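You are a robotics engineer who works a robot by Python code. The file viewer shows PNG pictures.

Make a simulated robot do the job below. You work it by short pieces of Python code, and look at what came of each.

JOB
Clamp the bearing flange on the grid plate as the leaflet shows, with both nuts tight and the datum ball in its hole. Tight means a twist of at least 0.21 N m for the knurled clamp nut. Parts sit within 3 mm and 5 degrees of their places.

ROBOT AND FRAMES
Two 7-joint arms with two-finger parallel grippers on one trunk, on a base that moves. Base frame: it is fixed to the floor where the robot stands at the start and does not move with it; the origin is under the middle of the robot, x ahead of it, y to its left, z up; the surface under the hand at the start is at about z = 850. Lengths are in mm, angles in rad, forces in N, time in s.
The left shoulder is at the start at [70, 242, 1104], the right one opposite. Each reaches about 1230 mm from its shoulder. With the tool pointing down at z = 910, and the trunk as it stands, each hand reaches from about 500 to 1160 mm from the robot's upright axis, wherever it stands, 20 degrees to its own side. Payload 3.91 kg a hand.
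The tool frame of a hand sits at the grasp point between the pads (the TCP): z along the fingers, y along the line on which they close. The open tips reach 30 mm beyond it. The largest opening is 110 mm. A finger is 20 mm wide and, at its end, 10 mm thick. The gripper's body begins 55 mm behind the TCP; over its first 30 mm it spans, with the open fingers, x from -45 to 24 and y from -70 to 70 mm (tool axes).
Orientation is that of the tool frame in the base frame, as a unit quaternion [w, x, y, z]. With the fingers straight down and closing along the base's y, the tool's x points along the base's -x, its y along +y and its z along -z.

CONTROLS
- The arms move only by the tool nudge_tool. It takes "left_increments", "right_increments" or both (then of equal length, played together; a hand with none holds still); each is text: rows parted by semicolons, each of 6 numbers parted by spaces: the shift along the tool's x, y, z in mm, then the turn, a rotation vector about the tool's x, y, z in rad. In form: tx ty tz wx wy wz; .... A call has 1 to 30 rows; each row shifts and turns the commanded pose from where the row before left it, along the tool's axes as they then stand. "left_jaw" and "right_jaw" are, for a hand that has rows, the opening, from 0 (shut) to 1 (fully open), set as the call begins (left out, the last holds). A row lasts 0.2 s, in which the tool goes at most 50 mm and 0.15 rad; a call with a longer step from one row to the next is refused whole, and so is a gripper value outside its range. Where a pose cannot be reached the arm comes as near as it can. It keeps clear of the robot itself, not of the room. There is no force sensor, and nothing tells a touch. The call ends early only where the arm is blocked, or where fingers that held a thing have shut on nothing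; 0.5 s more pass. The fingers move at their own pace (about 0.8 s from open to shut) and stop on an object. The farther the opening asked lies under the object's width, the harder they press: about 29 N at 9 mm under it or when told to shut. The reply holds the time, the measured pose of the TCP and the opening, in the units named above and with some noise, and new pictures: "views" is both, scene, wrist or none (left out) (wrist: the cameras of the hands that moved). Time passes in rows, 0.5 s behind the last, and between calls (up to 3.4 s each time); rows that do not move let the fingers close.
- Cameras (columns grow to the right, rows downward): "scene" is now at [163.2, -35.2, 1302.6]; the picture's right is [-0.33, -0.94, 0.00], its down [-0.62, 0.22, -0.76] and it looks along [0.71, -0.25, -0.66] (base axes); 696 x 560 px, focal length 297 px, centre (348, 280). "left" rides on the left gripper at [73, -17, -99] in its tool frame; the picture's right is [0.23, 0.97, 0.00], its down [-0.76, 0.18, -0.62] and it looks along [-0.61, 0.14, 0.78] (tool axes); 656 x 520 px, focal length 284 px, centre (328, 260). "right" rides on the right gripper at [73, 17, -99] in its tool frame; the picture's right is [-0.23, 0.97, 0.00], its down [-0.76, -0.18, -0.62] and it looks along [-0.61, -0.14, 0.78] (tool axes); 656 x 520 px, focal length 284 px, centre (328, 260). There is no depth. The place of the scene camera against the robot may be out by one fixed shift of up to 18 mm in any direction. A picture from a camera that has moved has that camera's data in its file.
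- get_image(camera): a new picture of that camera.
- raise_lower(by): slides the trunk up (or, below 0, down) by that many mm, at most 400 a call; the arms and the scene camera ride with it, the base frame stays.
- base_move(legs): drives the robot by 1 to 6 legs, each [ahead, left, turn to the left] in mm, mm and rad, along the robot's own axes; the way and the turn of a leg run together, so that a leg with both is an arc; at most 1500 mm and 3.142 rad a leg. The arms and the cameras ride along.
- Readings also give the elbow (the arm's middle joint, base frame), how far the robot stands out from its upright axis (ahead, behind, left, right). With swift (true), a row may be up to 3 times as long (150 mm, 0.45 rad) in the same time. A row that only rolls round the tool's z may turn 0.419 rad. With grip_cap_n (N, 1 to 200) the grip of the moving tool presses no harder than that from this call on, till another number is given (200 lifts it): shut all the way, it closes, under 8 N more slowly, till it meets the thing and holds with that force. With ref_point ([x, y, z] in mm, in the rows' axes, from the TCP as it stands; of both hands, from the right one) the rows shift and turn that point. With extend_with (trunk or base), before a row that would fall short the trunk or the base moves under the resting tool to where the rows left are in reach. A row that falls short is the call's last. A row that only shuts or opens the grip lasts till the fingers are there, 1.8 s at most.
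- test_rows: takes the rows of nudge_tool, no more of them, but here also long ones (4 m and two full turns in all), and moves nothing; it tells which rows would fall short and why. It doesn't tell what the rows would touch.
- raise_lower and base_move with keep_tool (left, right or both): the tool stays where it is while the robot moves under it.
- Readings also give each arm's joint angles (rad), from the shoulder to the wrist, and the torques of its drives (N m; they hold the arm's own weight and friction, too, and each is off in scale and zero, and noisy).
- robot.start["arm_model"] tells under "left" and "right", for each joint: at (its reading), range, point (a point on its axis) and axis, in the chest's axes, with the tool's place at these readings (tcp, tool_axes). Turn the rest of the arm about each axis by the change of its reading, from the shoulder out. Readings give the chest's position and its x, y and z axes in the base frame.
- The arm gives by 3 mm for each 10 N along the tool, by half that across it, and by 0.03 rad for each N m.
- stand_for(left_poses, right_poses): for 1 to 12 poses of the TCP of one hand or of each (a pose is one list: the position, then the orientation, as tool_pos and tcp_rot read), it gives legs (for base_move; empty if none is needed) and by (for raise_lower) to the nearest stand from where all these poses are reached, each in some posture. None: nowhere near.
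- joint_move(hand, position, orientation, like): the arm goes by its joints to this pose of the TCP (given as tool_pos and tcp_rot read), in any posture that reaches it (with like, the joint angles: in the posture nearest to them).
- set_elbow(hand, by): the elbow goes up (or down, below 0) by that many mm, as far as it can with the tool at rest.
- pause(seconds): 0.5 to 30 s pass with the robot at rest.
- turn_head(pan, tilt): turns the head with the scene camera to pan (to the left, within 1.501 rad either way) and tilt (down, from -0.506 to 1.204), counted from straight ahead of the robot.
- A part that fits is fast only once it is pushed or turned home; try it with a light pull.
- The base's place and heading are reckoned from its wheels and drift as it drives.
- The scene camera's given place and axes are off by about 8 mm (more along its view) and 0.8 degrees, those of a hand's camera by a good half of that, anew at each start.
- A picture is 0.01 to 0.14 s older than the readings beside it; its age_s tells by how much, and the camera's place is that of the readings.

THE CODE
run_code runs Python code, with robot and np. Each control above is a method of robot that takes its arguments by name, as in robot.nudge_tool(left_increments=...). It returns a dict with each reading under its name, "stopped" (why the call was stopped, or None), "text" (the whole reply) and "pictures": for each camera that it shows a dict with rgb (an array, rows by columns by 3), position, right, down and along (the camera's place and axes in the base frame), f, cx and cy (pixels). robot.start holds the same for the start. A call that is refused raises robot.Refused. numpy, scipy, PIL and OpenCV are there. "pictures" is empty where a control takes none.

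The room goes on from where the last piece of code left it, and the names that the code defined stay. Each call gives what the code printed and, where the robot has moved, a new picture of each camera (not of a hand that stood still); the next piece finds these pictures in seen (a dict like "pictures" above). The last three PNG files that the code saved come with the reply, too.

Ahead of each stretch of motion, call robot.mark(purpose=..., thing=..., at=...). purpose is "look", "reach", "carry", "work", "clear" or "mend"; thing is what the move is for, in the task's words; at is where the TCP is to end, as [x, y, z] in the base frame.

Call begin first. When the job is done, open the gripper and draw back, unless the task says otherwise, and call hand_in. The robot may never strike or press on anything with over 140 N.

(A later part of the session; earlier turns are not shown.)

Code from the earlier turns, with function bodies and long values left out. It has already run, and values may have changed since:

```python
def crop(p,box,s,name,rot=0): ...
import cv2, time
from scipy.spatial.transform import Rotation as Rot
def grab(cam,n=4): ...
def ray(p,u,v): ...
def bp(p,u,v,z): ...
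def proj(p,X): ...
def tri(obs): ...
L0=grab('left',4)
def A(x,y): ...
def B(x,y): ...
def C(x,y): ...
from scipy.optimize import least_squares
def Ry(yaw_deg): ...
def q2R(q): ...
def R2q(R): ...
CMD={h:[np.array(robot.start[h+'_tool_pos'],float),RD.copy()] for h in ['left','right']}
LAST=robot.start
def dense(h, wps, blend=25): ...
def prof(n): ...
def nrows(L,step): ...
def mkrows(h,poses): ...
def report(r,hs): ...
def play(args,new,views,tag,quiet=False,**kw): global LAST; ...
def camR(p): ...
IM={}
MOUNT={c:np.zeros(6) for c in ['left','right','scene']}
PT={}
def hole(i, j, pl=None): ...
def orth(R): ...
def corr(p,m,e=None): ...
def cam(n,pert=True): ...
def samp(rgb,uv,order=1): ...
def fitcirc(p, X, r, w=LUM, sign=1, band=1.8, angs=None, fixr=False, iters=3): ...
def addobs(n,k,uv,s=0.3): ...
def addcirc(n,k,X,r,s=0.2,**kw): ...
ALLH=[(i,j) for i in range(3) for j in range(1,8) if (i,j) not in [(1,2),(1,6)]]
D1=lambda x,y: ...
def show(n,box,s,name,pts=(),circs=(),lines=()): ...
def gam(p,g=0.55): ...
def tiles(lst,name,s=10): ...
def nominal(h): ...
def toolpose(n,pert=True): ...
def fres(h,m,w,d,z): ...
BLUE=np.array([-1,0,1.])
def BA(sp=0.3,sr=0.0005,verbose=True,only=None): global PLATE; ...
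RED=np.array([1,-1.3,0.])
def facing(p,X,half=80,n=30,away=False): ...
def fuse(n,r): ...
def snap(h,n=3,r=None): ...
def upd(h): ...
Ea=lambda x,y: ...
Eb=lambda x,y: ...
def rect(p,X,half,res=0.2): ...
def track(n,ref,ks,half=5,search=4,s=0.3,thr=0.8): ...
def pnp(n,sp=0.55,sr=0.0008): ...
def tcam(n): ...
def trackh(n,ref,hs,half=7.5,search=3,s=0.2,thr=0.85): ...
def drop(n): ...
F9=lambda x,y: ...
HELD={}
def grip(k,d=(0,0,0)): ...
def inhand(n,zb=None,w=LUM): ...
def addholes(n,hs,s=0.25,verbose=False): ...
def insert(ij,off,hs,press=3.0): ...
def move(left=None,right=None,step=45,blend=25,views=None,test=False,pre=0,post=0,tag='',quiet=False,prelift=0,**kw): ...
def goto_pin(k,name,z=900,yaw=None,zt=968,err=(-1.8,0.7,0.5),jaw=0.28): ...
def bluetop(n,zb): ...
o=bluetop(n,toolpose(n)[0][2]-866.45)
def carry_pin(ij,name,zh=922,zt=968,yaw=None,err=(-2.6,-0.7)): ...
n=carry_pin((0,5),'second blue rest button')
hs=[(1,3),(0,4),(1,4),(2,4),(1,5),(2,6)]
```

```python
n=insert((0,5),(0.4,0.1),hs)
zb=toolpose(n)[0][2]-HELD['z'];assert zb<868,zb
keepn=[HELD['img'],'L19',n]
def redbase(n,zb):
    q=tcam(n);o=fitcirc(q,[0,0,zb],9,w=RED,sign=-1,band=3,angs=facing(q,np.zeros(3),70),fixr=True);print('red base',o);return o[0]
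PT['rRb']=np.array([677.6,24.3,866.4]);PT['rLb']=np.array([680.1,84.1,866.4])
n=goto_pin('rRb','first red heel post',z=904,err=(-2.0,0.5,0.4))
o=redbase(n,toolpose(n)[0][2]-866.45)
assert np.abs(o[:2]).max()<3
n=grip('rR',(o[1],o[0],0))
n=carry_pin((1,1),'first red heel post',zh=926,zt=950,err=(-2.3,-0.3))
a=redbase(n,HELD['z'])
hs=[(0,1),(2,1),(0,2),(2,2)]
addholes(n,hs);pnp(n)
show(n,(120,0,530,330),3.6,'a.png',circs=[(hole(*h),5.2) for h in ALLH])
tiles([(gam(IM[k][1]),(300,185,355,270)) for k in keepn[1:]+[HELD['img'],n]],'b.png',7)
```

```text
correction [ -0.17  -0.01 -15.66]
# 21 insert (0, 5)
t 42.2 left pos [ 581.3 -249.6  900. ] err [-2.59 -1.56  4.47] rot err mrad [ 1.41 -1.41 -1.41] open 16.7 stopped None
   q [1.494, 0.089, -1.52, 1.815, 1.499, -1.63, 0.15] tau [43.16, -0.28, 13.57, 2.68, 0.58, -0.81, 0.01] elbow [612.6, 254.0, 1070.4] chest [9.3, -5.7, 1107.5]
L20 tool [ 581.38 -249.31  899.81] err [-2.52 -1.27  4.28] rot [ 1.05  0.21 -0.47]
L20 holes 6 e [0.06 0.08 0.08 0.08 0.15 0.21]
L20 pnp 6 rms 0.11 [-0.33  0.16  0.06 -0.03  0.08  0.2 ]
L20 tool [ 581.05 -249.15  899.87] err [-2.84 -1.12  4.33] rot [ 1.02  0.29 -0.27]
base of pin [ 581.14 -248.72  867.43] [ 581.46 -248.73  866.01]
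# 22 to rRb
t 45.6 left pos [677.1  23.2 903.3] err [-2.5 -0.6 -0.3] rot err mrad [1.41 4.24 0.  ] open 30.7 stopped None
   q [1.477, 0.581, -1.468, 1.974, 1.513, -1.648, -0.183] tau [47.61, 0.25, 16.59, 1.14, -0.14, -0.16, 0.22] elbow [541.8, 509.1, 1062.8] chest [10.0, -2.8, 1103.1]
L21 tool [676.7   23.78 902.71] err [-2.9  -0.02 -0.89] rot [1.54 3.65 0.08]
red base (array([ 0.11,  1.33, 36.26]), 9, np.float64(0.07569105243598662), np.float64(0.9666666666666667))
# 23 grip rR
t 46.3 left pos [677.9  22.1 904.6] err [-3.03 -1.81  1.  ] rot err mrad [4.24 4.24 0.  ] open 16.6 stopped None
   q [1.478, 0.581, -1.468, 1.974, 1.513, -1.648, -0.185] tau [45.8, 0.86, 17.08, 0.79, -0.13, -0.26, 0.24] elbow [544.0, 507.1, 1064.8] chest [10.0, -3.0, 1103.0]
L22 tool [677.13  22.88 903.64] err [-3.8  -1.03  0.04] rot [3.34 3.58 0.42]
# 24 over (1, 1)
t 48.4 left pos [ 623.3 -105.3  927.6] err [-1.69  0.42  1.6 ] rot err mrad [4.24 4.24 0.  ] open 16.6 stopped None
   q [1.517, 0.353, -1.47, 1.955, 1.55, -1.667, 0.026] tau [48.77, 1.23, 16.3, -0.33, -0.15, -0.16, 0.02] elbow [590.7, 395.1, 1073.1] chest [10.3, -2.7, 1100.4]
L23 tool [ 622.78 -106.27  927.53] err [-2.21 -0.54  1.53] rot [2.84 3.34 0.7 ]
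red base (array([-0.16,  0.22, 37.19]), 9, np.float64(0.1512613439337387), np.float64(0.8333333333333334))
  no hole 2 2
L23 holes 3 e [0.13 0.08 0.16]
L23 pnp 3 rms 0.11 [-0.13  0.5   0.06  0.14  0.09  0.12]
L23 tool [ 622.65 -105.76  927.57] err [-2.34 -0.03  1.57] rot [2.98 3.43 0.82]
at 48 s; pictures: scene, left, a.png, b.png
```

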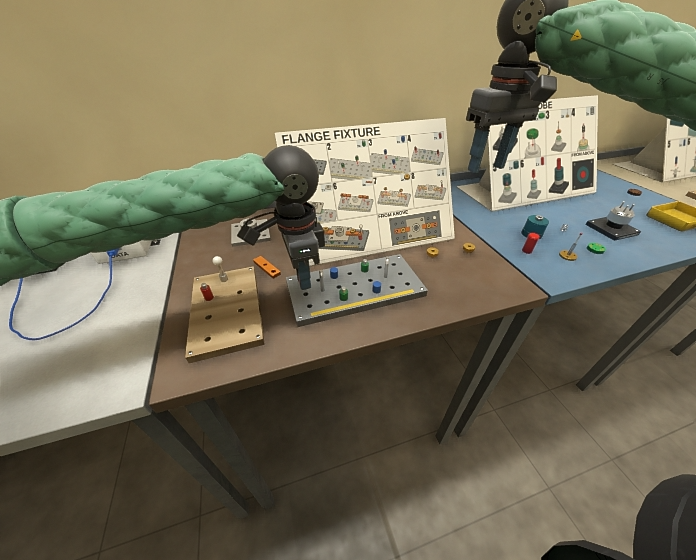

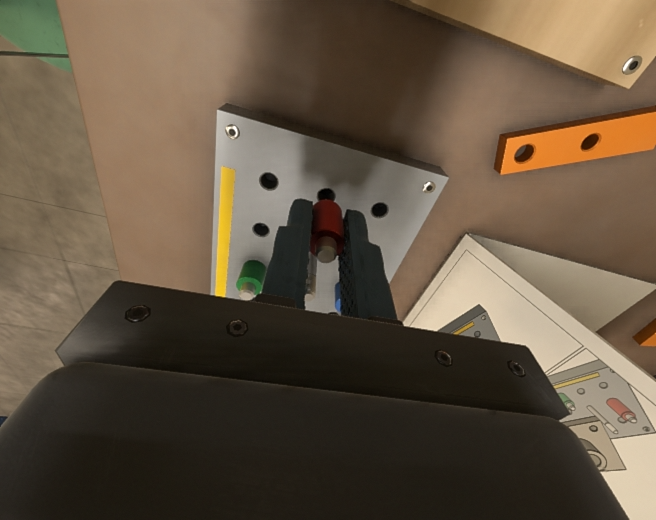

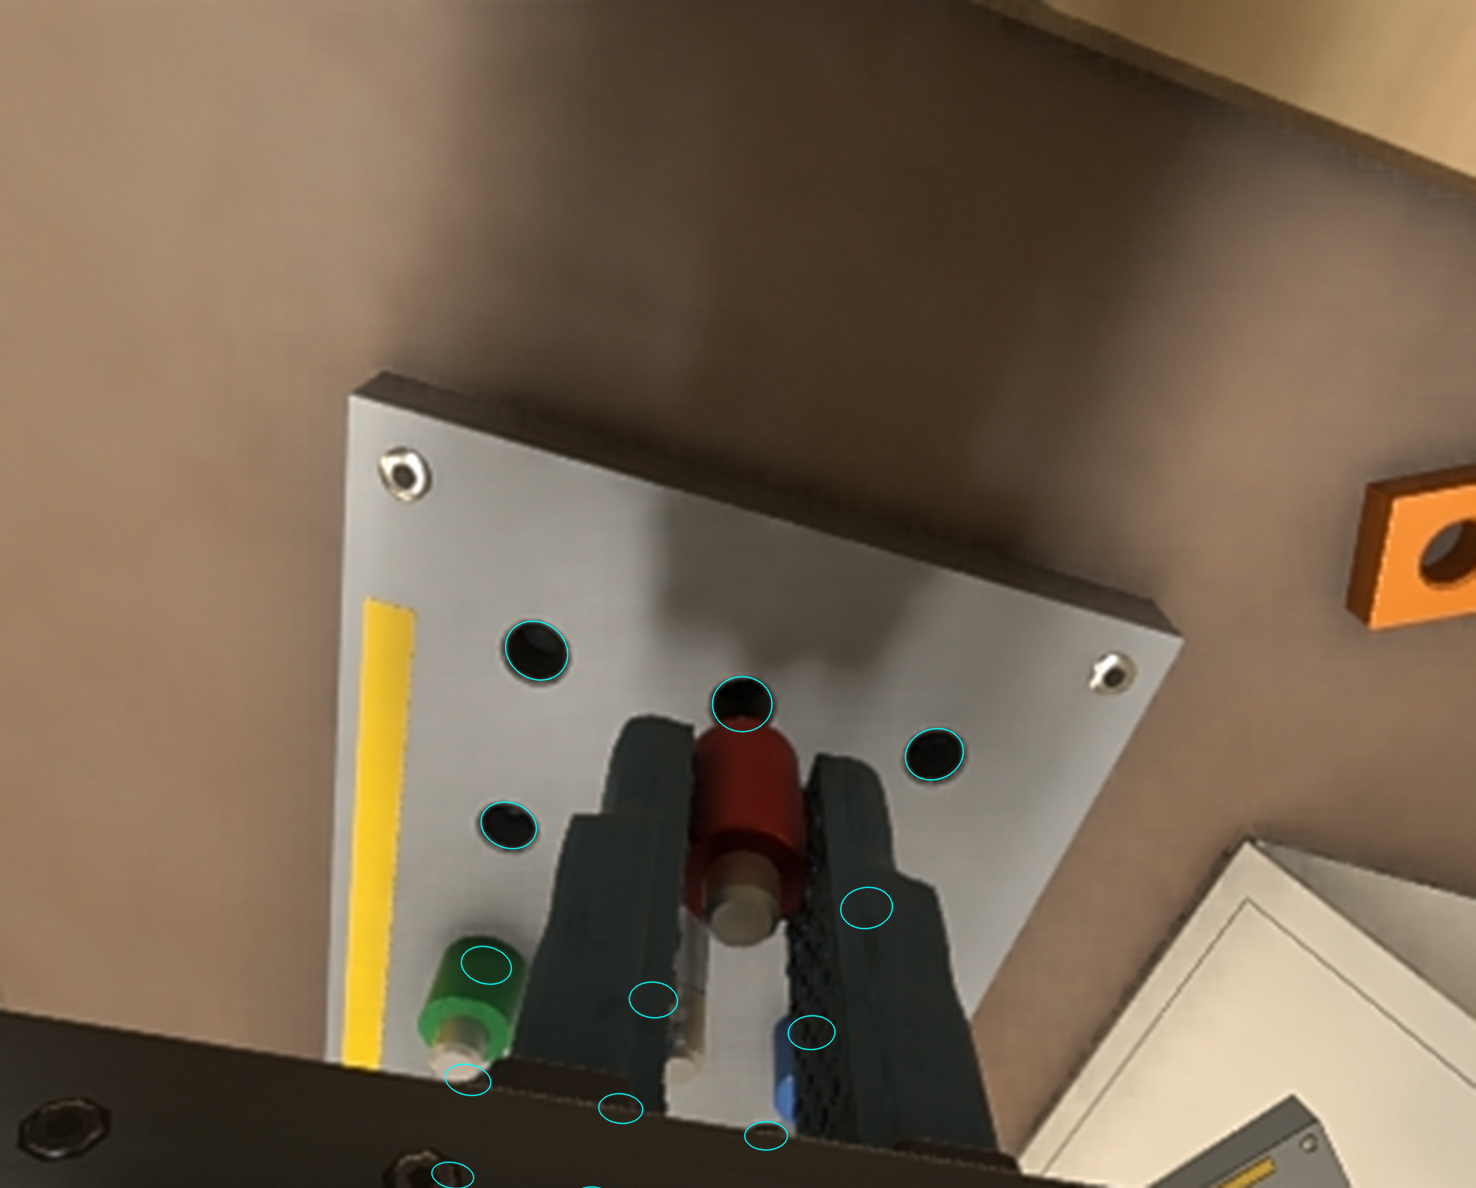

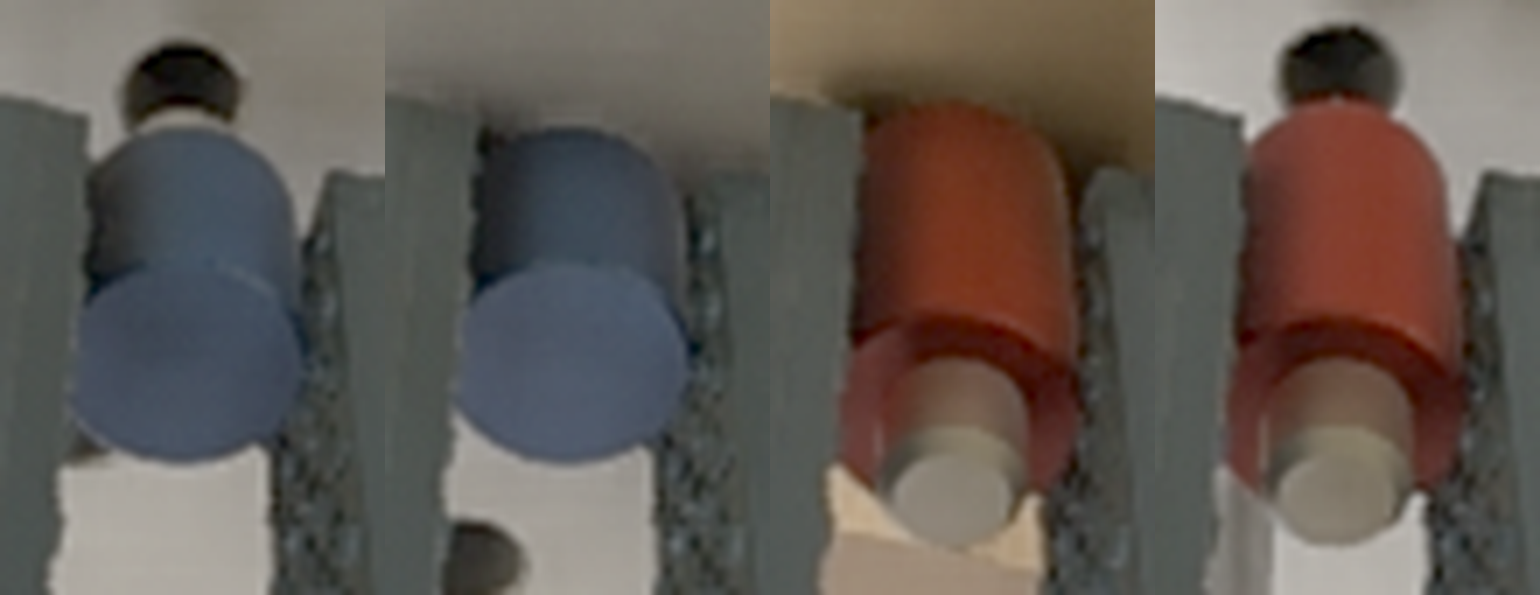

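```python
n=insert((1,1),(0.0,0.1),[(0,1),(2,1),(0,2)])
zb=toolpose(n)[0][2]-HELD['z'];assert zb<868,zb
keepn=[n]
n=goto_pin('rLb','second red heel post',z=904,zt=955,err=(-2.8,0.0,-0.2))
o=redbase(n,toolpose(n)[0][2]-866.45)
assert np.abs(o[:2]).max()<3
n=grip('rL',(o[1],o[0],0))
c=CMD['left'][0];H=hole(1,7)
t=move(left=[([c[0],c[1],978],None),([H[0]+2,H[1],978],None),([H[0]+2,H[1],902],None)],test=True)
assert t['text'].startswith('every row')
n=carry_pin((1,7),'second red heel post',zh=926,zt=978,err=(-2.6,-1.2))
a=redbase(n,HELD['z'])
hs=[(1,5),(0,6),(2,6),(0,7),(2,7)]
addholes(n,hs);pnp(n)
show(n,(120,0,530,330),3.6,'a.png',circs=[(hole(*h),5.2) for h in ALLH])
tiles([(gam(IM[k][1]),(300,185,355,270)) for k in keepn+[HELD['img'],n]],'b.png',7)
```

```text
correction [  0.09  -0.4  -16.38]
# 25 insert (1, 1)
t 49.9 left pos [ 621.7 -106.8  903.7] err [-3.38 -0.67  3.41] rot err mrad [0. 0. 0.] open 16.6 stopped None
   q [1.492, 0.356, -1.487, 1.957, 1.513, -1.648, 0.024] tau [43.62, -0.89, 14.55, 1.11, 0.32, -0.49, 0.01] elbow [590.1, 397.7, 1060.8] chest [10.1, -3.1, 1100.5]
L24 tool [ 622.28 -106.69  903.61] err [-2.8  -0.57  3.32] rot [-0.59 -0.76  0.8 ]
L24 holes 3 e [0.14 0.24 0.23]
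L24 pnp 3 rms 0.11 [ 0.1   0.38  0.04  0.1  -0.02  0.07]
L24 tool [ 622.39 -106.3   903.64] err [-2.69 -0.18  3.36] rot [-0.49 -0.78  0.88]
base of pin [ 622.52 -106.32  866.46] [ 622.69 -106.02  866.01]
# 26 to rLb
t 52.7 left pos [679.5  84.  905. ] err [-3.4 -0.1  0.8] rot err mrad [ 2.83 -0.    0.  ] open 30.8 stopped None
   q [1.464, 0.689, -1.45, 2.012, 1.51, -1.649, -0.257] tau [46.13, 0.7, 16.07, 0.01, -0.1, -0.22, 0.2] elbow [509.1, 557.6, 1060.7] chest [9.2, -2.6, 1103.8]
L25 tool [679.94  83.95 904.76] err [-2.96 -0.15  0.56] rot [ 1.48 -0.66 -0.37]
red base (array([-0.59,  0.49, 38.31]), 9, np.float64(0.07407748107276158), np.float64(1.0))
# 27 grip rL
t 53.7 left pos [680.   82.3 905.6] err [-3.38 -1.21  1.4 ] rot err mrad [1.41 1.41 0.  ] open 16.5 stopped None
   q [1.464, 0.688, -1.45, 2.011, 1.511, -1.651, -0.255] tau [45.59, 1.31, 15.43, -0.77, -0.21, -0.3, 0.0] elbow [509.5, 556.1, 1061.6] chest [9.2, -2.7, 1103.8]
L26 tool [680.32  82.52 904.96] err [-3.06 -0.98  0.76] rot [ 1.94  0.94 -0.03]
15 every row is in reach
# 28 over (1, 7)
t 57.8 left pos [ 614.2 -321.3  926.6] err [-3.25 -0.46  0.6 ] rot err mrad [1.41 1.41 0.  ] open 16.5 stopped None
   q [1.536, -0.04, -1.499, 1.616, 1.532, -1.642, 0.082] tau [48.57, -0.49, 18.2, -0.52, -0.17, -0.13, 0.14] elbow [607.5, 183.6, 1088.2] chest [10.1, -5.7, 1103.0]
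L27 tool [ 613.96 -321.51  926.13] err [-3.49 -0.67  0.13] rot [1.53 1.43 0.45]
red base (array([ 0.46,  0.18, 38.51]), 9, np.float64(0.43037755586295434), np.float64(0.7333333333333333))
L27 holes 5 e [0.08 0.08 0.15 0.32 0.46]
L27 pnp 5 rms 0.14 [ 0.03  0.2  -0.19  0.05  0.06  0.09]
L27 tool [ 613.99 -321.3   925.93] err [-3.47 -0.46 -0.07] rot [1.58 1.49 0.54]
at 58 s; pictures: scene, left, a.png, b.png
```

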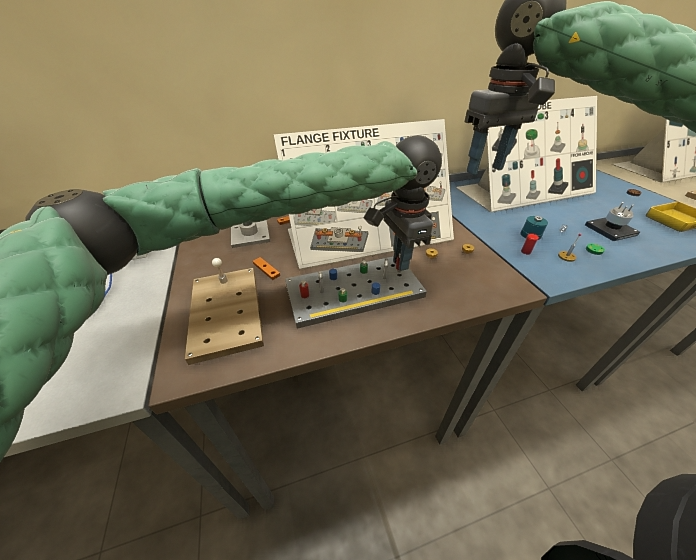

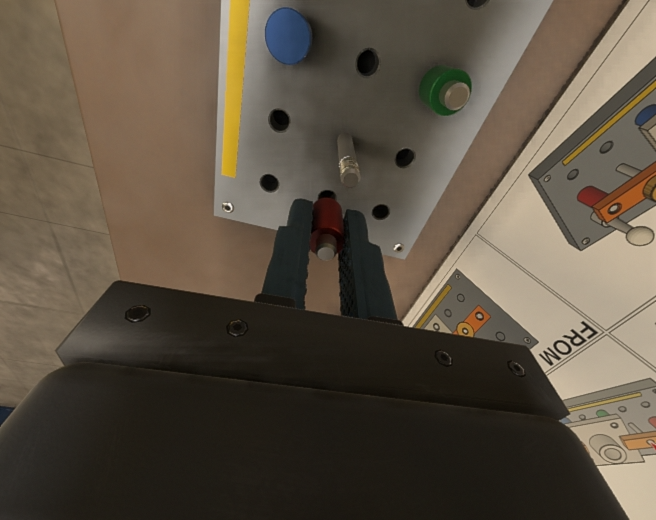

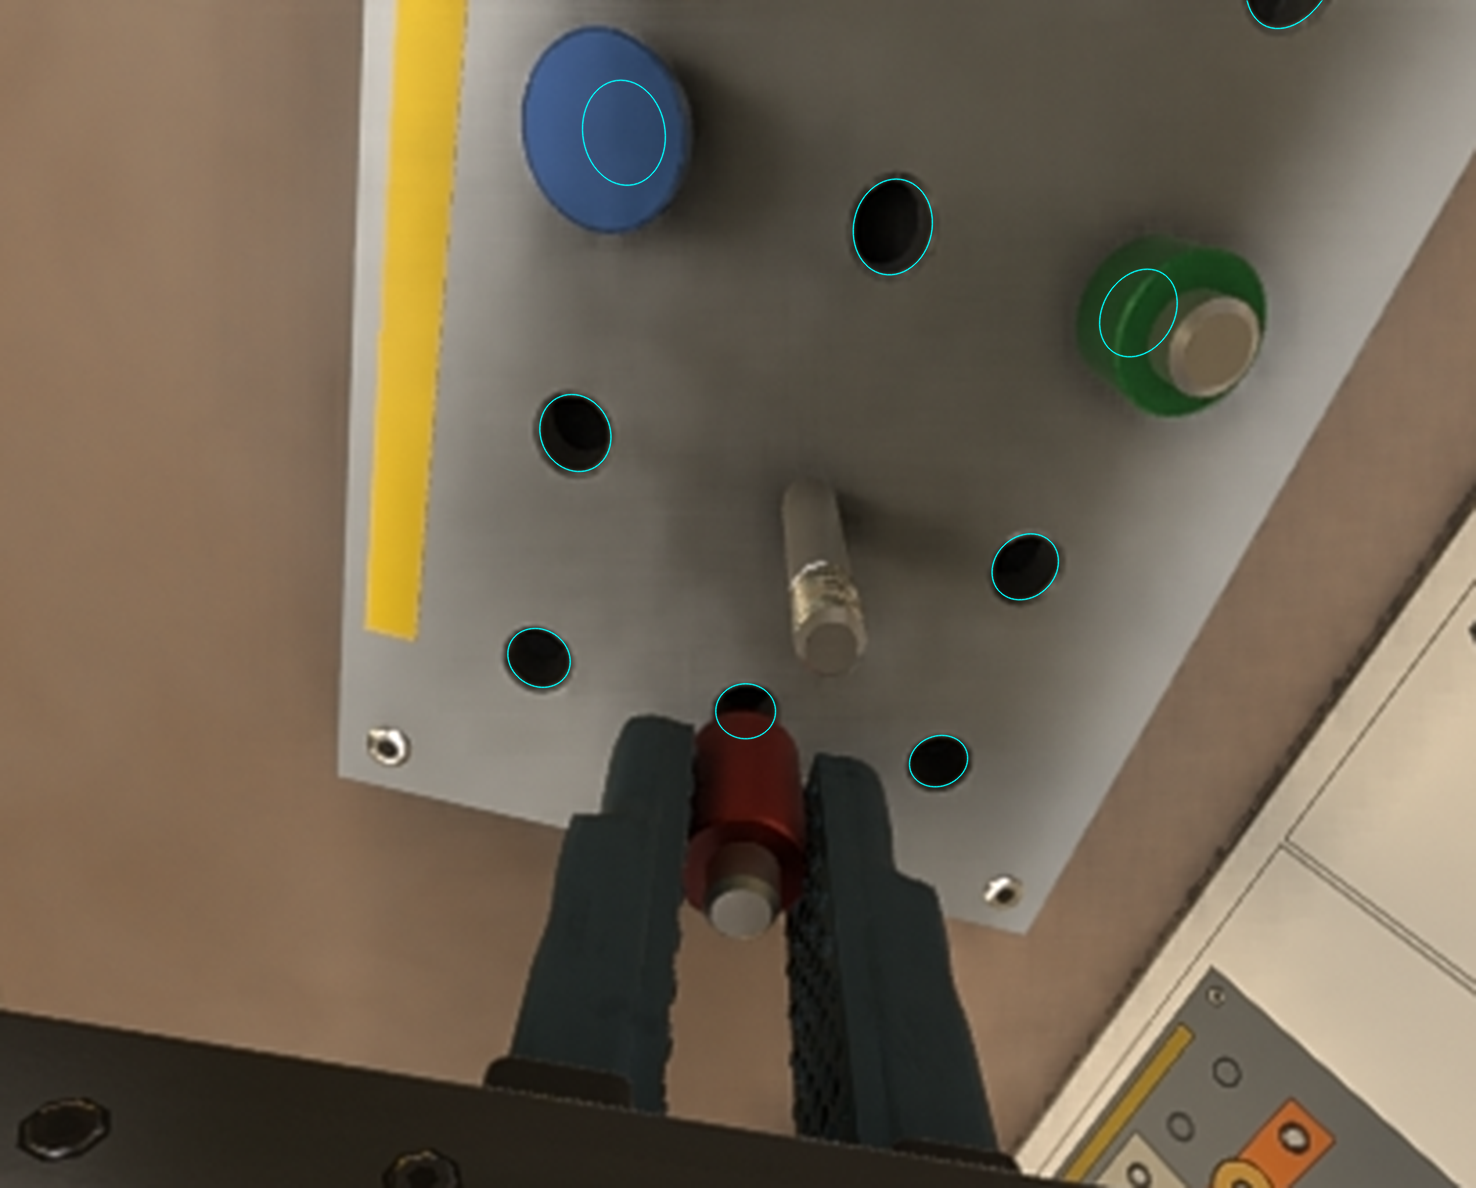

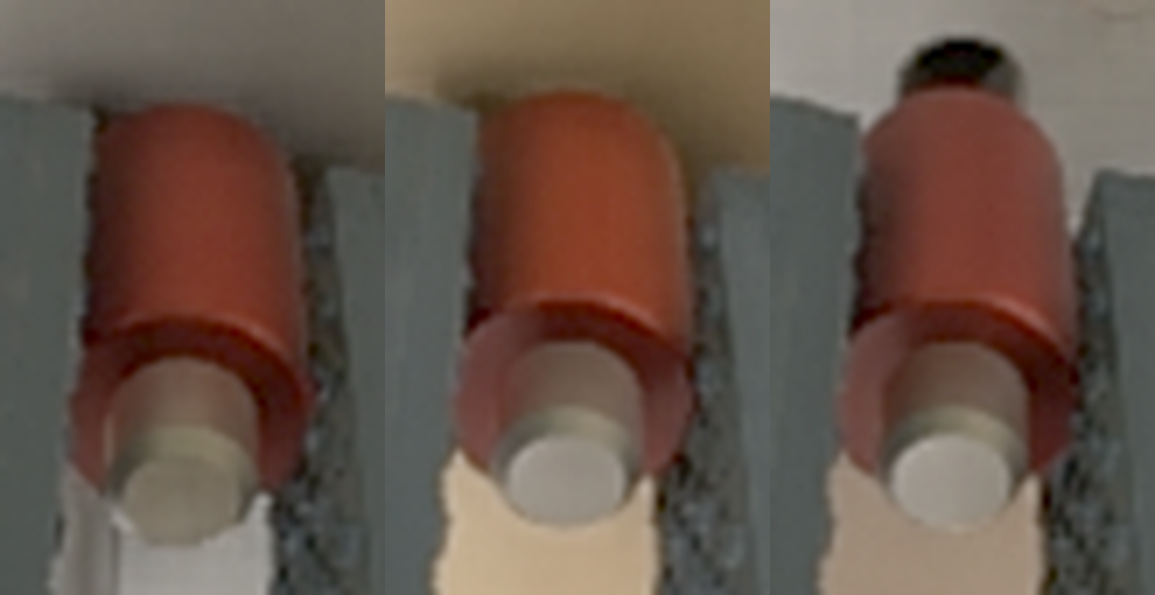

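```python
n=insert((1,7),(0.5,0.1),hs)
tiles([(IM['L2'][1]['rgb'],(536,235,656,405)),(IM['L3'][1]['rgb'],(546,290,656,460))],'a.png',7)
tiles([(L0['rgb'],(0,105,110,225)),(IM['L9'][1]['rgb'],(541,320,656,440))],'b.png',7)
crop(IM['L23'][1],(456,80,656,370),5,'c.png')
```

```text
correction [  0.84  -1.31 -13.42]
# 29 insert (1, 7)
t 59.2 left pos [ 614.6 -323.2  905.3] err [-3.69 -1.05  3.69] rot err mrad [ 2.83 -0.    0.  ] open 16.5 stopped None
   q [1.515, -0.042, -1.517, 1.609, 1.508, -1.625, 0.077] tau [45.56, -0.6, 14.05, -1.66, -0.59, -0.46, 0.21] elbow [607.6, 185.7, 1076.5] chest [9.7, -5.7, 1102.3]
L28 tool [ 614.57 -323.37  905.42] err [-3.72 -1.22  3.82] rot [1.03 0.42 0.8 ]
L28 holes 5 e [0.04 0.08 0.08 0.19 0.12]
L28 pnp 5 rms 0.15 [ 0.49  0.54 -0.03  0.14 -0.14  0.17]
L28 tool [ 615.08 -322.82  905.38] err [-3.21 -0.67  3.77] rot [1.16 0.28 0.97]
base of pin [ 615.17 -322.28  866.87] [ 614.85 -322.04  866.01]
at 59 s; pictures: scene, left, a.png, b.png, c.png
```

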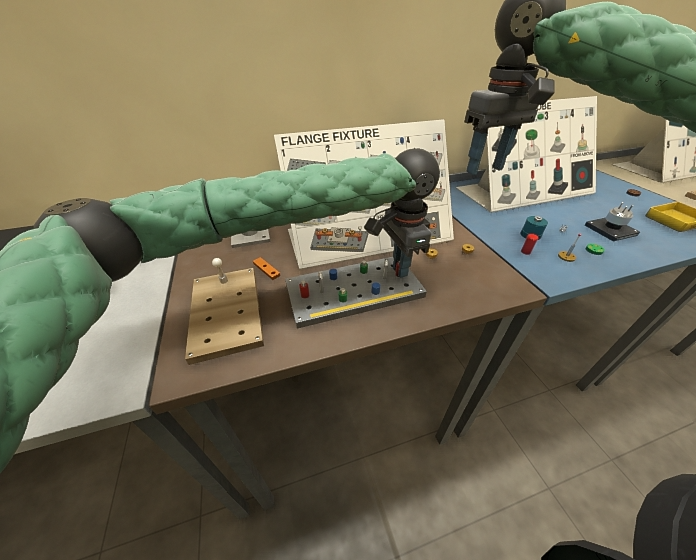

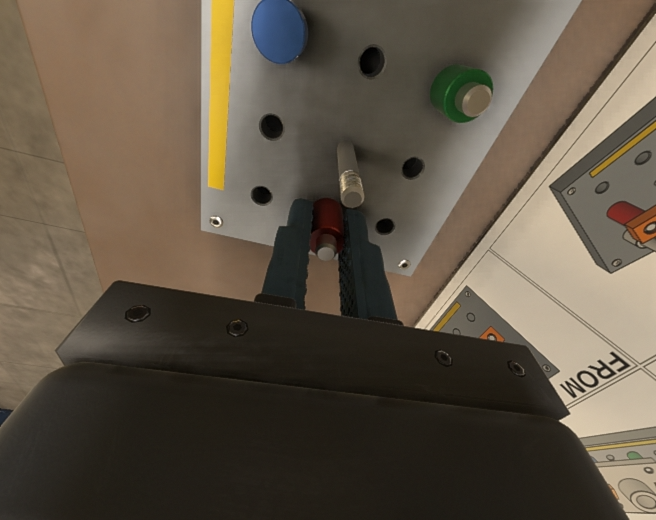

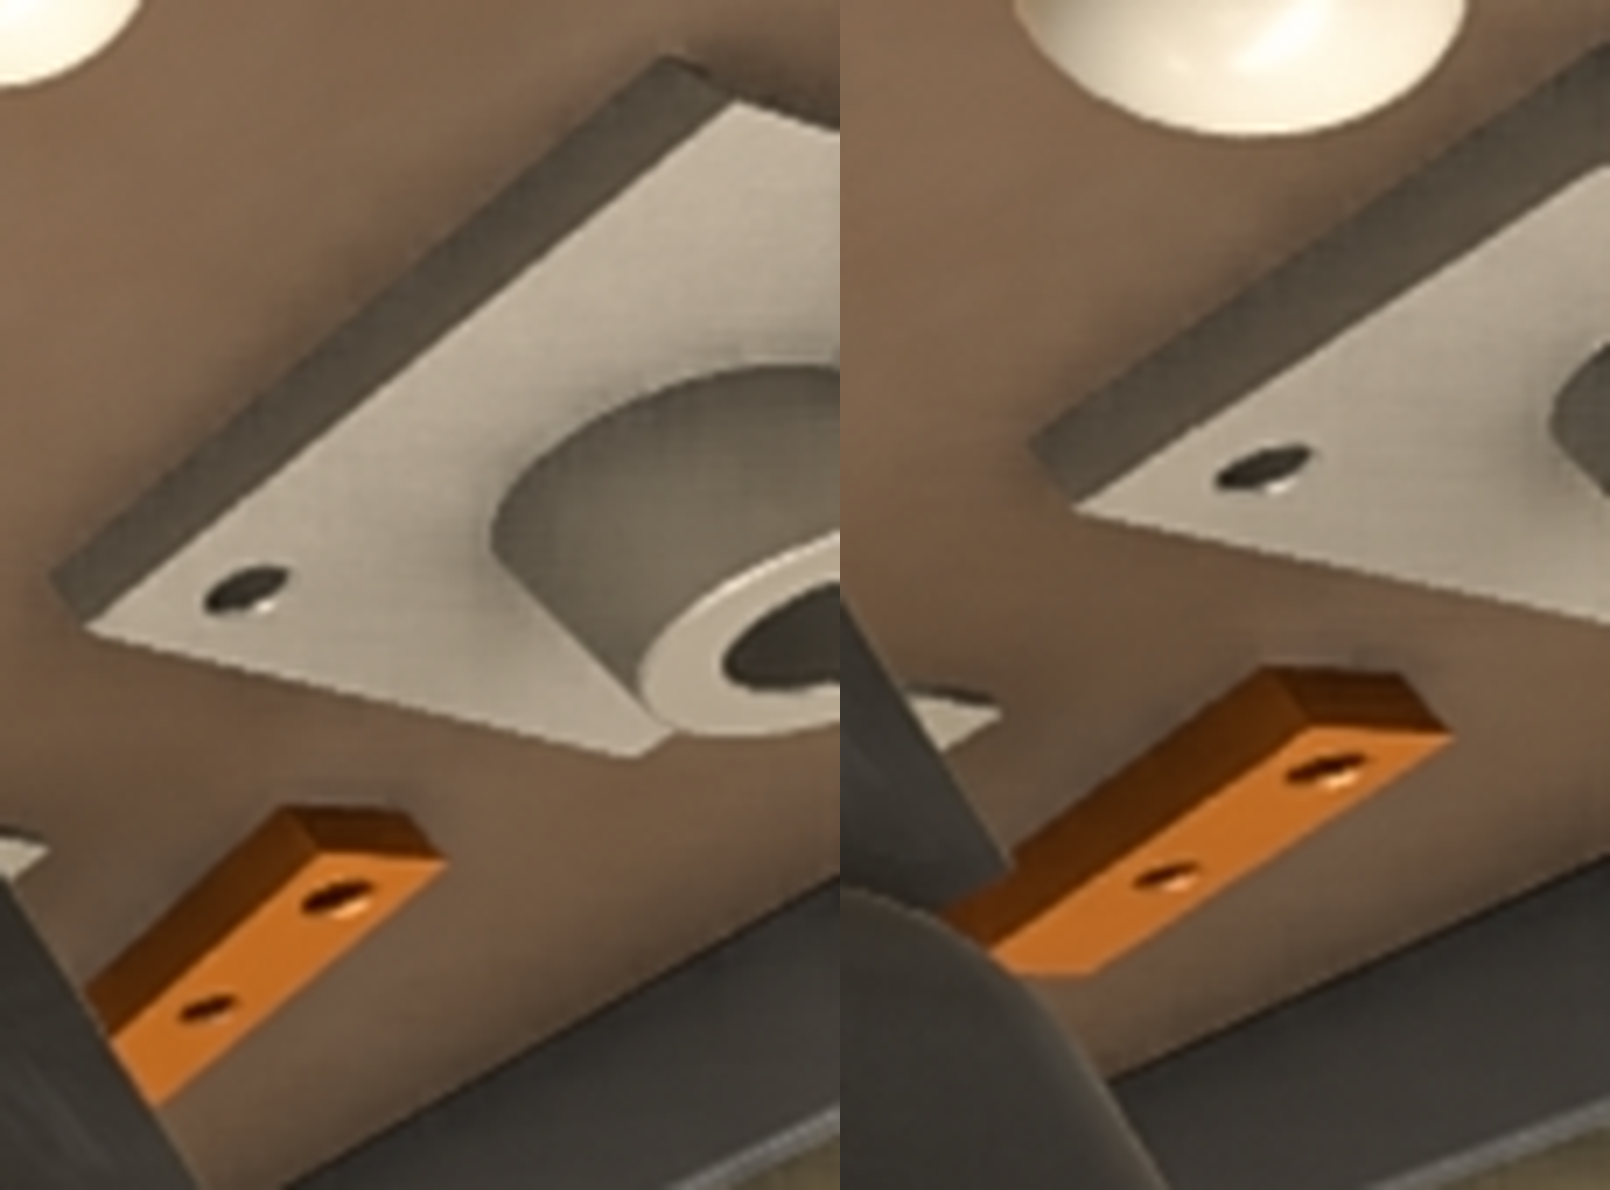

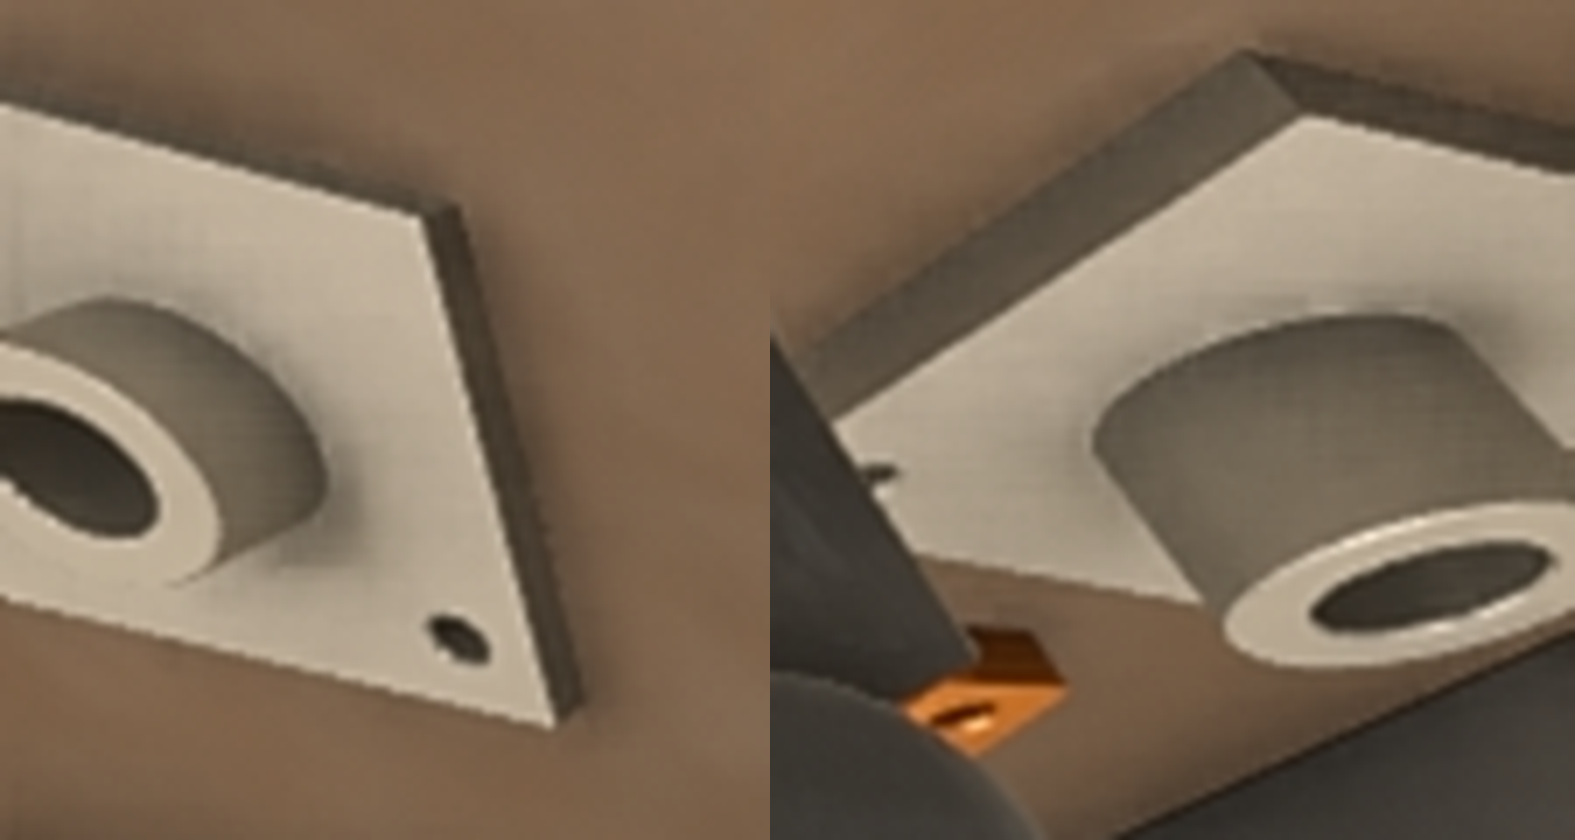

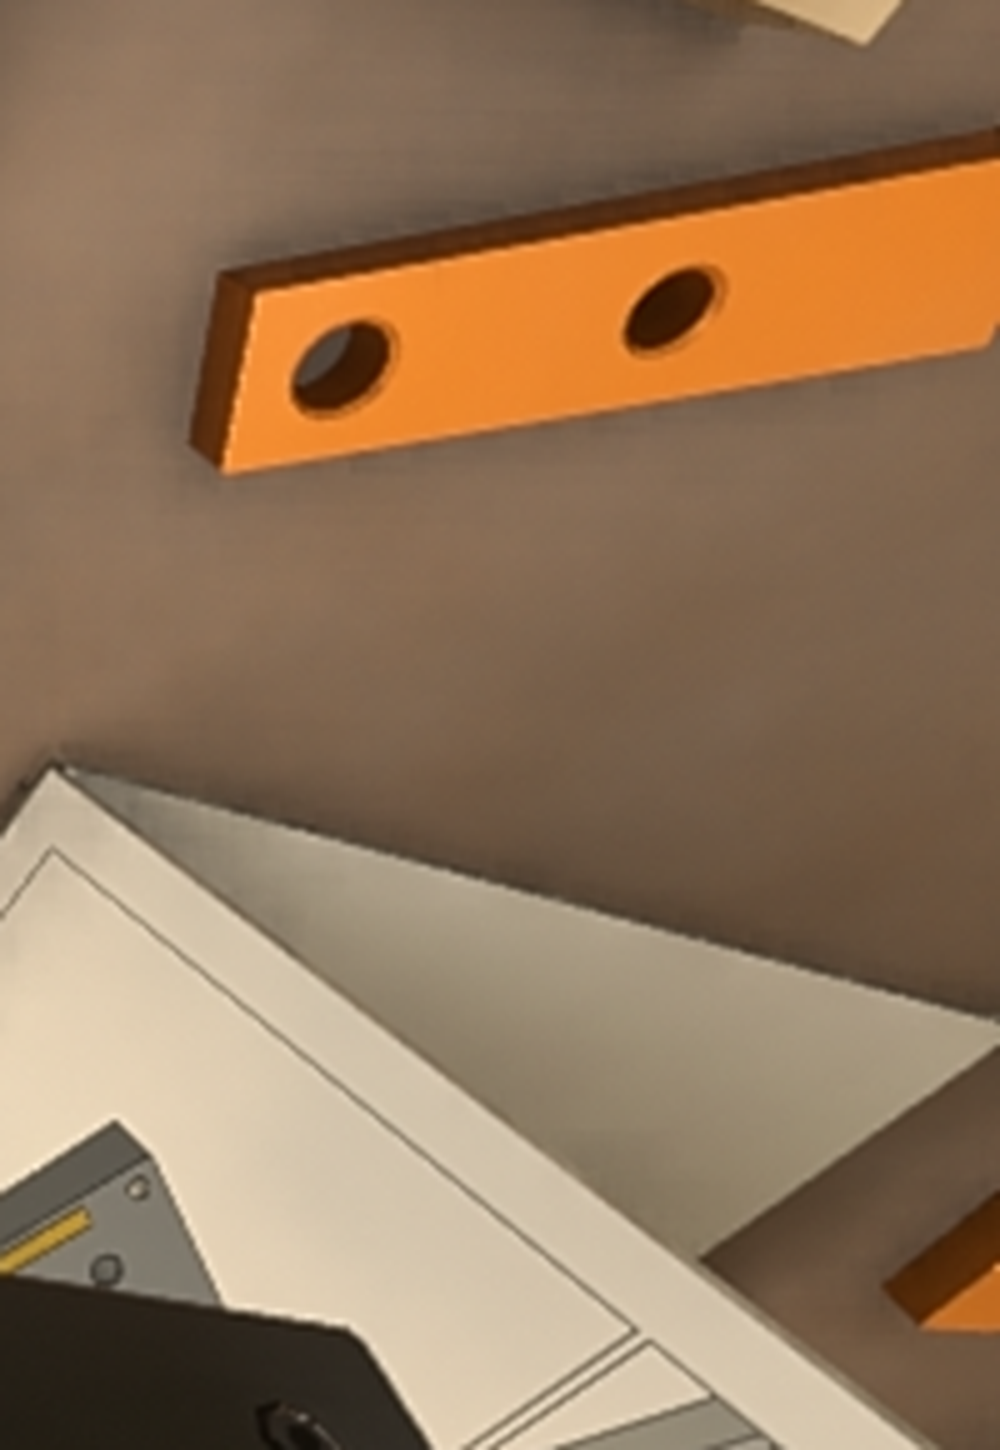

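```python
G2=lambda x,y:(536+x/7,235+y/7);G3=lambda x,y:(546+(x-840)/7,290+y/7);G0=lambda x,y:(x/7,105+y/7);G9=lambda x,y:(541+(x-770)/7,320+y/7);G23=lambda x,y:(456+x/5,80+y/5)
obs={'fNL':[('L2',G2(735,99)),('L0',G0(422,217)),('L9',G9(1304,113)),('S0',A(503,354)),('R0',C(1316,366))],
'fNR':[('L2',G2(82,629)),('L3',G3(1070,511)),('S0',A(815,305))],
'fFL':[('L0',G0(556,729)),('S0',A(502,194))],
'fFR':[('L2',G2(636,759)),('S0',A(787,157))],
'fhNR':[('L2',G2(246,592)),('L3',G3(1264,470)),('S0',A(766,288))],
'fhFL':[('L0',G0(458,641)),('S0',A(544,214)),('R0',C(1260,490))],
'fbore':[('L9',G9(1432,589)),('S0',A(637,184)),('R0',C(1238,465))],
'fNLb':[('L2',G2(670,54)),('L0',G0(458,203)),('L9',G9(1244,47))],
's2a':[('L2',G2(338,900)),('L3',G3(1327,772)),('S0',A(912,155))],
's2c1':[('L2',G2(449,860)),('L3',G3(1455,737)),('L9',G9(1068,686)),('S0',A(868,147))],
's1a':[('L23',G23(345,369))],'s1b':[('L23',G23(673,310))],'tFR':[('L23',G23(866,46))],
'leafBL':[('L23',G23(53,768)),('R0',C(1087,143)),('S0',B(150,268))]}
for k,l in obs.items():
    for m,uv in l: addobs(m,k,uv,0.45)
t0=time.time();BA(0.55,0.0008,only=list(obs)+['L0','L2','L23','S0']);print(time.time()-t0)
zs=PT['s1a'][2]
print('strap2',[bp(cam(m),*uv,zs) for m,uv in [('L2',G2(338,900)),('L3',G3(1327,772)),('L2',G2(210,1010)),('L3',G3(1168,877)),('L3',G3(1090,974)),('L23',G23(918,1327))]])
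print('strap1',[bp(cam('L23'),*G23(*uv),zs) for uv in [(254,293),(221,477),(990,343)]],[bp(cam('L23'),*G23(*uv),850.4) for uv in [(220,272),(189,444)]])
print('leaf base back',bp(cam('L3'),*G3(1003,714),853),'lip',bp(cam('L2'),*G2(560,1030),850.4),bp(cam('L3'),*G3(1350,970),850.4))
TR=tri([(cam('S0'),270+1062/6,110+58/6),(cam('R0'),530-1445/3.5,340-40/3.5)]);print('TR',TR)
TL=bp(cam('S0'),277,133.8,TR[0][2]);print('TL',TL)
BR=tri([(cam('S0'),*B(1228,70)),(cam('R0'),*C(377,292))]);print(BR, TR[0]-BR[0]+PT['leafBL'])
```

```text
left [ 0.23 -0.95 -6.15 -1.89  7.26 -6.58] +- [0.17 0.47 0.67 1.   0.96 0.75]
right [-3.62  2.08 -1.91  3.47 -1.99 -3.85] +- [0.22 0.5  0.66 1.7  1.25 0.9 ]
scene [-2.47 -3.95  6.82 -3.87 -1.58  6.85] +- [1.5  1.5  1.02 2.12 2.23 1.31]
plate [ 618.96 -214.31  865.92   -2.06   36.03] +- [0.18 0.25 0.8  0.05 0.04]
   fFL [989.55  25.38 859.21] +- [1.42 1.16 1.64]
   fFR [984.21 -75.36 858.65] +- [3.49 1.6  2.  ]
   fNL [885.97  30.72 858.04] +- [0.62 0.43 0.94]
   fNLb [885.55  30.98 849.07] +- [0.93 0.55 1.07]
   fNR [879.15 -69.42 858.51] +- [1.97 1.23 1.46]
   fbore [933.01 -21.34 885.03] +- [0.87 0.58 0.98]
   fhFL [972.43  11.99 858.78] +- [0.8  0.63 1.13]
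   fhNR [895.07 -55.75 858.98] +- [2.15 1.18 1.49]
   leafBL [ 731.89 -116.47  854.12] +- [0.45 0.41 1.03]
   s1a [732.37 -54.82 858.03] +- [0.33 0.35 0.88]
   s1b [764.83 -40.07 858.39] +- [0.36 0.34 0.87]
   s2a [ 969.3  -118.86  859.04] +- [2.59 1.55 1.49]
   s2c1 [ 977.65 -104.81  859.08] +- [2.26 1.35 1.34]
   tFR [756.77 -13.82 866.52] +- [0.38 0.33 0.88]
S0 40 rms 0.26 max 0.74 rL [ 0.02 -0.   -0.    0.03  0.01 -0.01]
L0 4 rms 0.21 max 0.32 fNL [ 0.25  0.18 -0.05  0.18 -0.16  0.21]
L2 22 rms 0.23 max 0.41 s1a [ 0.27 -0.69 -0.35  0.16  0.23 -0.43]
L23 7 rms 0.51 max 0.92 s1a [-0.01  0.27 -0.15  0.06  0.36  0.53]
2.2115232944488525
strap2 [array([ 971.28, -120.14,  858.03]), array([ 971.99, -120.42,  858.03]), array([ 976.6 , -155.27,  858.03]), array([ 977.14, -155.93,  858.03]), array([ 994.23, -190.84,  858.03]), array([ 971.66, -194.28,  858.03])]
strap1 [array([717.02, -50.11, 858.03]), array([726.58, -70.47, 858.03]), array([805.09, -34.38, 858.03])] [array([716.5 , -49.91, 850.4 ]), array([725.25, -69.41, 850.4 ])]
leaf base back [ 922.04 -124.82  853.  ] lip [1061.12 -156.25  850.4 ] [1059.41 -193.47  850.4 ]
TR (array([ 862.55, -545.95, 1113.57]), [array([ 0.2, -0.2]), array([ 0.6, -0.2])])
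TL [ 885.81 -125.23 1113.57]
(array([ 712.14, -538.47,  851.23]), [array([ 0.2, -0.1]), array([0.5, 0. ])]) [ 882.3  -123.94 1116.47]
at 59 s; pictures: none, as the robot has not moved
```

```python
AM=robot.start['arm_model']
def fk(h,q,chest=None):
    m=AM[h];pts=np.array(m['point'],float);ax=np.array(m['axis'],float);tcp=np.array(m['tcp'],float);R=np.array(m['tool_axes']).T
    for i in range(7):
        Q=Rot.from_rotvec(ax[i]/np.linalg.norm(ax[i])*(q[i]-m['at'][i])).as_matrix();o=pts[i].copy()
        pts[i+1:]=(pts[i+1:]-o)@Q.T+o;ax[i+1:]=ax[i+1:]@Q.T;tcp=Q@(tcp-o)+o;R=Q@R
    cp,cR=chest if chest else (np.array(LAST['chest position']),np.array(LAST['chest axes']).T)
    return pts@cR.T+cp,cR@tcp+cp,cR@R,ax@cR.T
def ik(h,p,R,q0):
    def f(q):
        _,t,Q,_=fk(h,q);return np.r_[t-p,300*Rot.from_matrix(orth(Q)@R.T).as_rotvec(),2*(q-q0)]
    return least_squares(f,q0).x
q=np.array(LAST['left_joint angles']);P_,t_,R_,_=fk('left',q);print(t_,LAST['left_tool_pos'],P_[3],LAST['left_elbow'],P_[5])
LB=np.array([731.,-116,851]);LU=np.array([885.,-124,1116])-LB;LV=np.array([712.,-538.5,851])-LB
def dleaf(X):
    X=np.atleast_2d(X);a=np.clip((X-LB)@LU/(LU@LU),0,1);b=np.clip((X-LB)@LV/(LV@LV),0,1)
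    return np.linalg.norm(X-LB-a[:,None]*LU-b[:,None]*LV,axis=1)
def box(x,y,z,n=6): return np.stack(np.meshgrid(np.linspace(*x,n),np.linspace(*y,n),np.linspace(*z,n)),-1).reshape(-1,3)
BODY=np.vstack([box((-45,24),(-70,70),(-55,-85),9),box((-58,35),(-60,60),(-85,-135),8)]);CAMB=box((55,112),(-50,15),(-85,-145));FINGS=box((-10,10),(-50,50),(30,-55))
def clear(h,wps,blend=25,n=14,q0=None):
    f,L=dense(h,wps,blend);q=np.array(LAST[h+'_joint angles']) if q0 is None else q0
    for s in np.linspace(0,L,n):
        p,R=f(s);q=ik(h,p,R,q);P=fk(h,q)[0];w=p-190*R[:,2]
        fa=w+np.linspace(0.1,1,40)[:,None]*(P[3]-w)
        print(p.round(),'body %.0f cam %.0f fing %.0f wrist %.0f forearm %.0f'%(dleaf(p+BODY@R.T).min(),dleaf(p+CAMB@R.T).min(),dleaf(p+FINGS@R.T).min(),dleaf(w)[0]-50,dleaf(fa).min()-44),'elbow',P[3].round(),'q',q.round(2))
    return q
c=CMD['left'][0]
W1=[([c[0],c[1],975],None),([690,-70,995],-72),([800,-5,995],-58),([935,-20,975],-48.7),([935,-20,940],None)]
q1=clear('left',W1,blend=40)
sv=CMD['left'];CMD['left']=[np.array([960.,-20,930]),Ry(-81.7)]
clear('left',[([972,-137,905],None),([972,-137,881],None)],n=7,q0=q1);CMD['left']=sv
t=move(left=W1,blend=40,test=True)
Sx=grab('scene',2);Sx=corr(Sx,MOUNT['scene'])
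w=np.array(LAST['left_tool_pos'])+[0,0,190];e=np.array(LAST['left_elbow']);d=(e-w)/np.linalg.norm(e-w);nn=np.cross(d,w-Sx['position']);nn/=np.linalg.norm(nn)
show(Sx,(180,120,480,300),5,'a.png',pts=[w,w+100*d,w+200*d],lines=[[w+44*nn,w+44*nn+300*d],[w-44*nn,w-44*nn+300*d]]+[toolpose('L28')[0]+np.array(l)@toolpose('L28')[1].T for l in [[(-58,-60,-85),(-58,60,-85),(-58,60,-135),(-58,-60,-135),(-58,-60,-85)],[(112,-50,-85),(112,15,-85),(112,15,-145),(112,-50,-145),(112,-50,-85)]]])
```

```text
[ 607.27 -322.96  911.27] [614.6, -323.2, 905.3] [ 606.84  176.81 1077.09] [607.6, 185.7, 1076.5] [ 605.17 -323.15 1101.3 ]
[ 618. -322.  902.] body 80 cam 147 fing 57 wrist 160 forearm 168 elbow [ 607.  178. 1071.] q [ 1.5  -0.04 -1.52  1.58  1.51 -1.62  0.05]
[ 619. -321.  950.] body 104 cam 171 fing 80 wrist 184 forearm 191 elbow [ 608.  177. 1097.] q [ 1.55 -0.04 -1.48  1.58  1.55 -1.66  0.05]
[ 625. -298.  976.] body 112 cam 180 fing 88 wrist 193 forearm 199 elbow [ 610.  199. 1110.] q [ 1.57 -0.   -1.45  1.61  1.58 -1.68  0.07]
[ 638. -252.  981.] body 102 cam 176 fing 81 wrist 185 forearm 193 elbow [ 611.  244. 1111.] q [ 1.57  0.08 -1.45  1.67  1.59 -1.69  0.11]
[ 652. -205.  984.] body 93 cam 171 fing 73 wrist 178 forearm 186 elbow [ 608.  290. 1111.] q [ 1.57  0.17 -1.44  1.72  1.59 -1.7   0.13]
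[ 665. -158.  988.] body 84 cam 167 fing 65 wrist 170 forearm 180 elbow [ 602.  334. 1111.] q [ 1.57  0.25 -1.43  1.77  1.6  -1.7   0.15]
[ 678. -111.  992.] body 75 cam 172 fing 58 wrist 162 forearm 180 elbow [ 592.  377. 1111.] q [ 1.57  0.33 -1.42  1.8   1.61 -1.71  0.16]
[700. -70. 994.] body 65 cam 180 fing 69 wrist 152 forearm 181 elbow [ 582.  411. 1112.] q [ 1.57  0.4  -1.42  1.8   1.61 -1.71  0.16]
[738. -42. 995.] body 66 cam 179 fing 82 wrist 132 forearm 171 elbow [ 576.  426. 1112.] q [ 1.57  0.43 -1.42  1.74  1.6  -1.72  0.16]
[780. -18. 995.] body 71 cam 179 fing 83 wrist 114 forearm 161 elbow [ 574.  433. 1113.] q [ 1.57  0.44 -1.42  1.65  1.59 -1.71  0.16]
[825.  -9. 991.] body 54 cam 161 fing 75 wrist 95 forearm 145 elbow [ 578.  421. 1113.] q [ 1.57  0.42 -1.43  1.54  1.57 -1.71  0.14]
[873. -13. 984.] body 27 cam 132 fing 70 wrist 76 forearm 121 elbow [ 588.  393. 1112.] q [ 1.57  0.36 -1.44  1.4   1.55 -1.7   0.11]
[921. -18. 977.] body 36 cam 113 fing 79 wrist 73 forearm 106 elbow [ 597.  359. 1112.] q [ 1.57  0.3  -1.45  1.23  1.54 -1.68  0.07]
[935. -20. 940.] body 59 cam 111 fing 98 wrist 66 forearm 98 elbow [ 599.  349. 1095.] q [ 1.54  0.28 -1.47  1.19  1.51 -1.65  0.06]
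[960. -20. 930.] body 59 cam 155 fing 123 wrist 78 forearm 100 elbow [ 603.  330. 1094.] q [ 1.54  0.24 -1.48  1.09  1.51 -1.63 -0.58]
[962. -43. 925.] body 53 cam 133 fing 112 wrist 62 forearm 79 elbow [ 606.  307. 1092.] q [ 1.54  0.2  -1.48  1.05  1.51 -1.62 -0.57]
[965. -67. 920.] body 54 cam 113 fing 105 wrist 48 forearm 59 elbow [ 609.  284. 1090.] q [ 1.54  0.16 -1.49  1.01  1.51 -1.62 -0.57]
[967. -90. 915.] body 55 cam 94 fing 104 wrist 40 forearm 40 elbow [ 610.  260. 1088.] q [ 1.53  0.11 -1.49  0.96  1.5  -1.61 -0.58]
[ 970. -114.  910.] body 57 cam 78 fing 105 wrist 37 forearm 25 elbow [ 611.  235. 1087.] q [ 1.53  0.07 -1.49  0.91  1.5  -1.6  -0.58]
[ 972. -134.  903.] body 60 cam 70 fing 111 wrist 40 forearm 14 elbow [ 610.  212. 1084.] q [ 1.53  0.02 -1.5   0.86  1.49 -1.59 -0.59]
[ 972. -137.  881.] body 71 cam 78 fing 122 wrist 48 forearm 19 elbow [ 609.  208. 1073.] q [ 1.51  0.02 -1.51  0.85  1.49 -1.57 -0.59]
16 every row is in reach
at 59 s; pictures: scene, a.png
```

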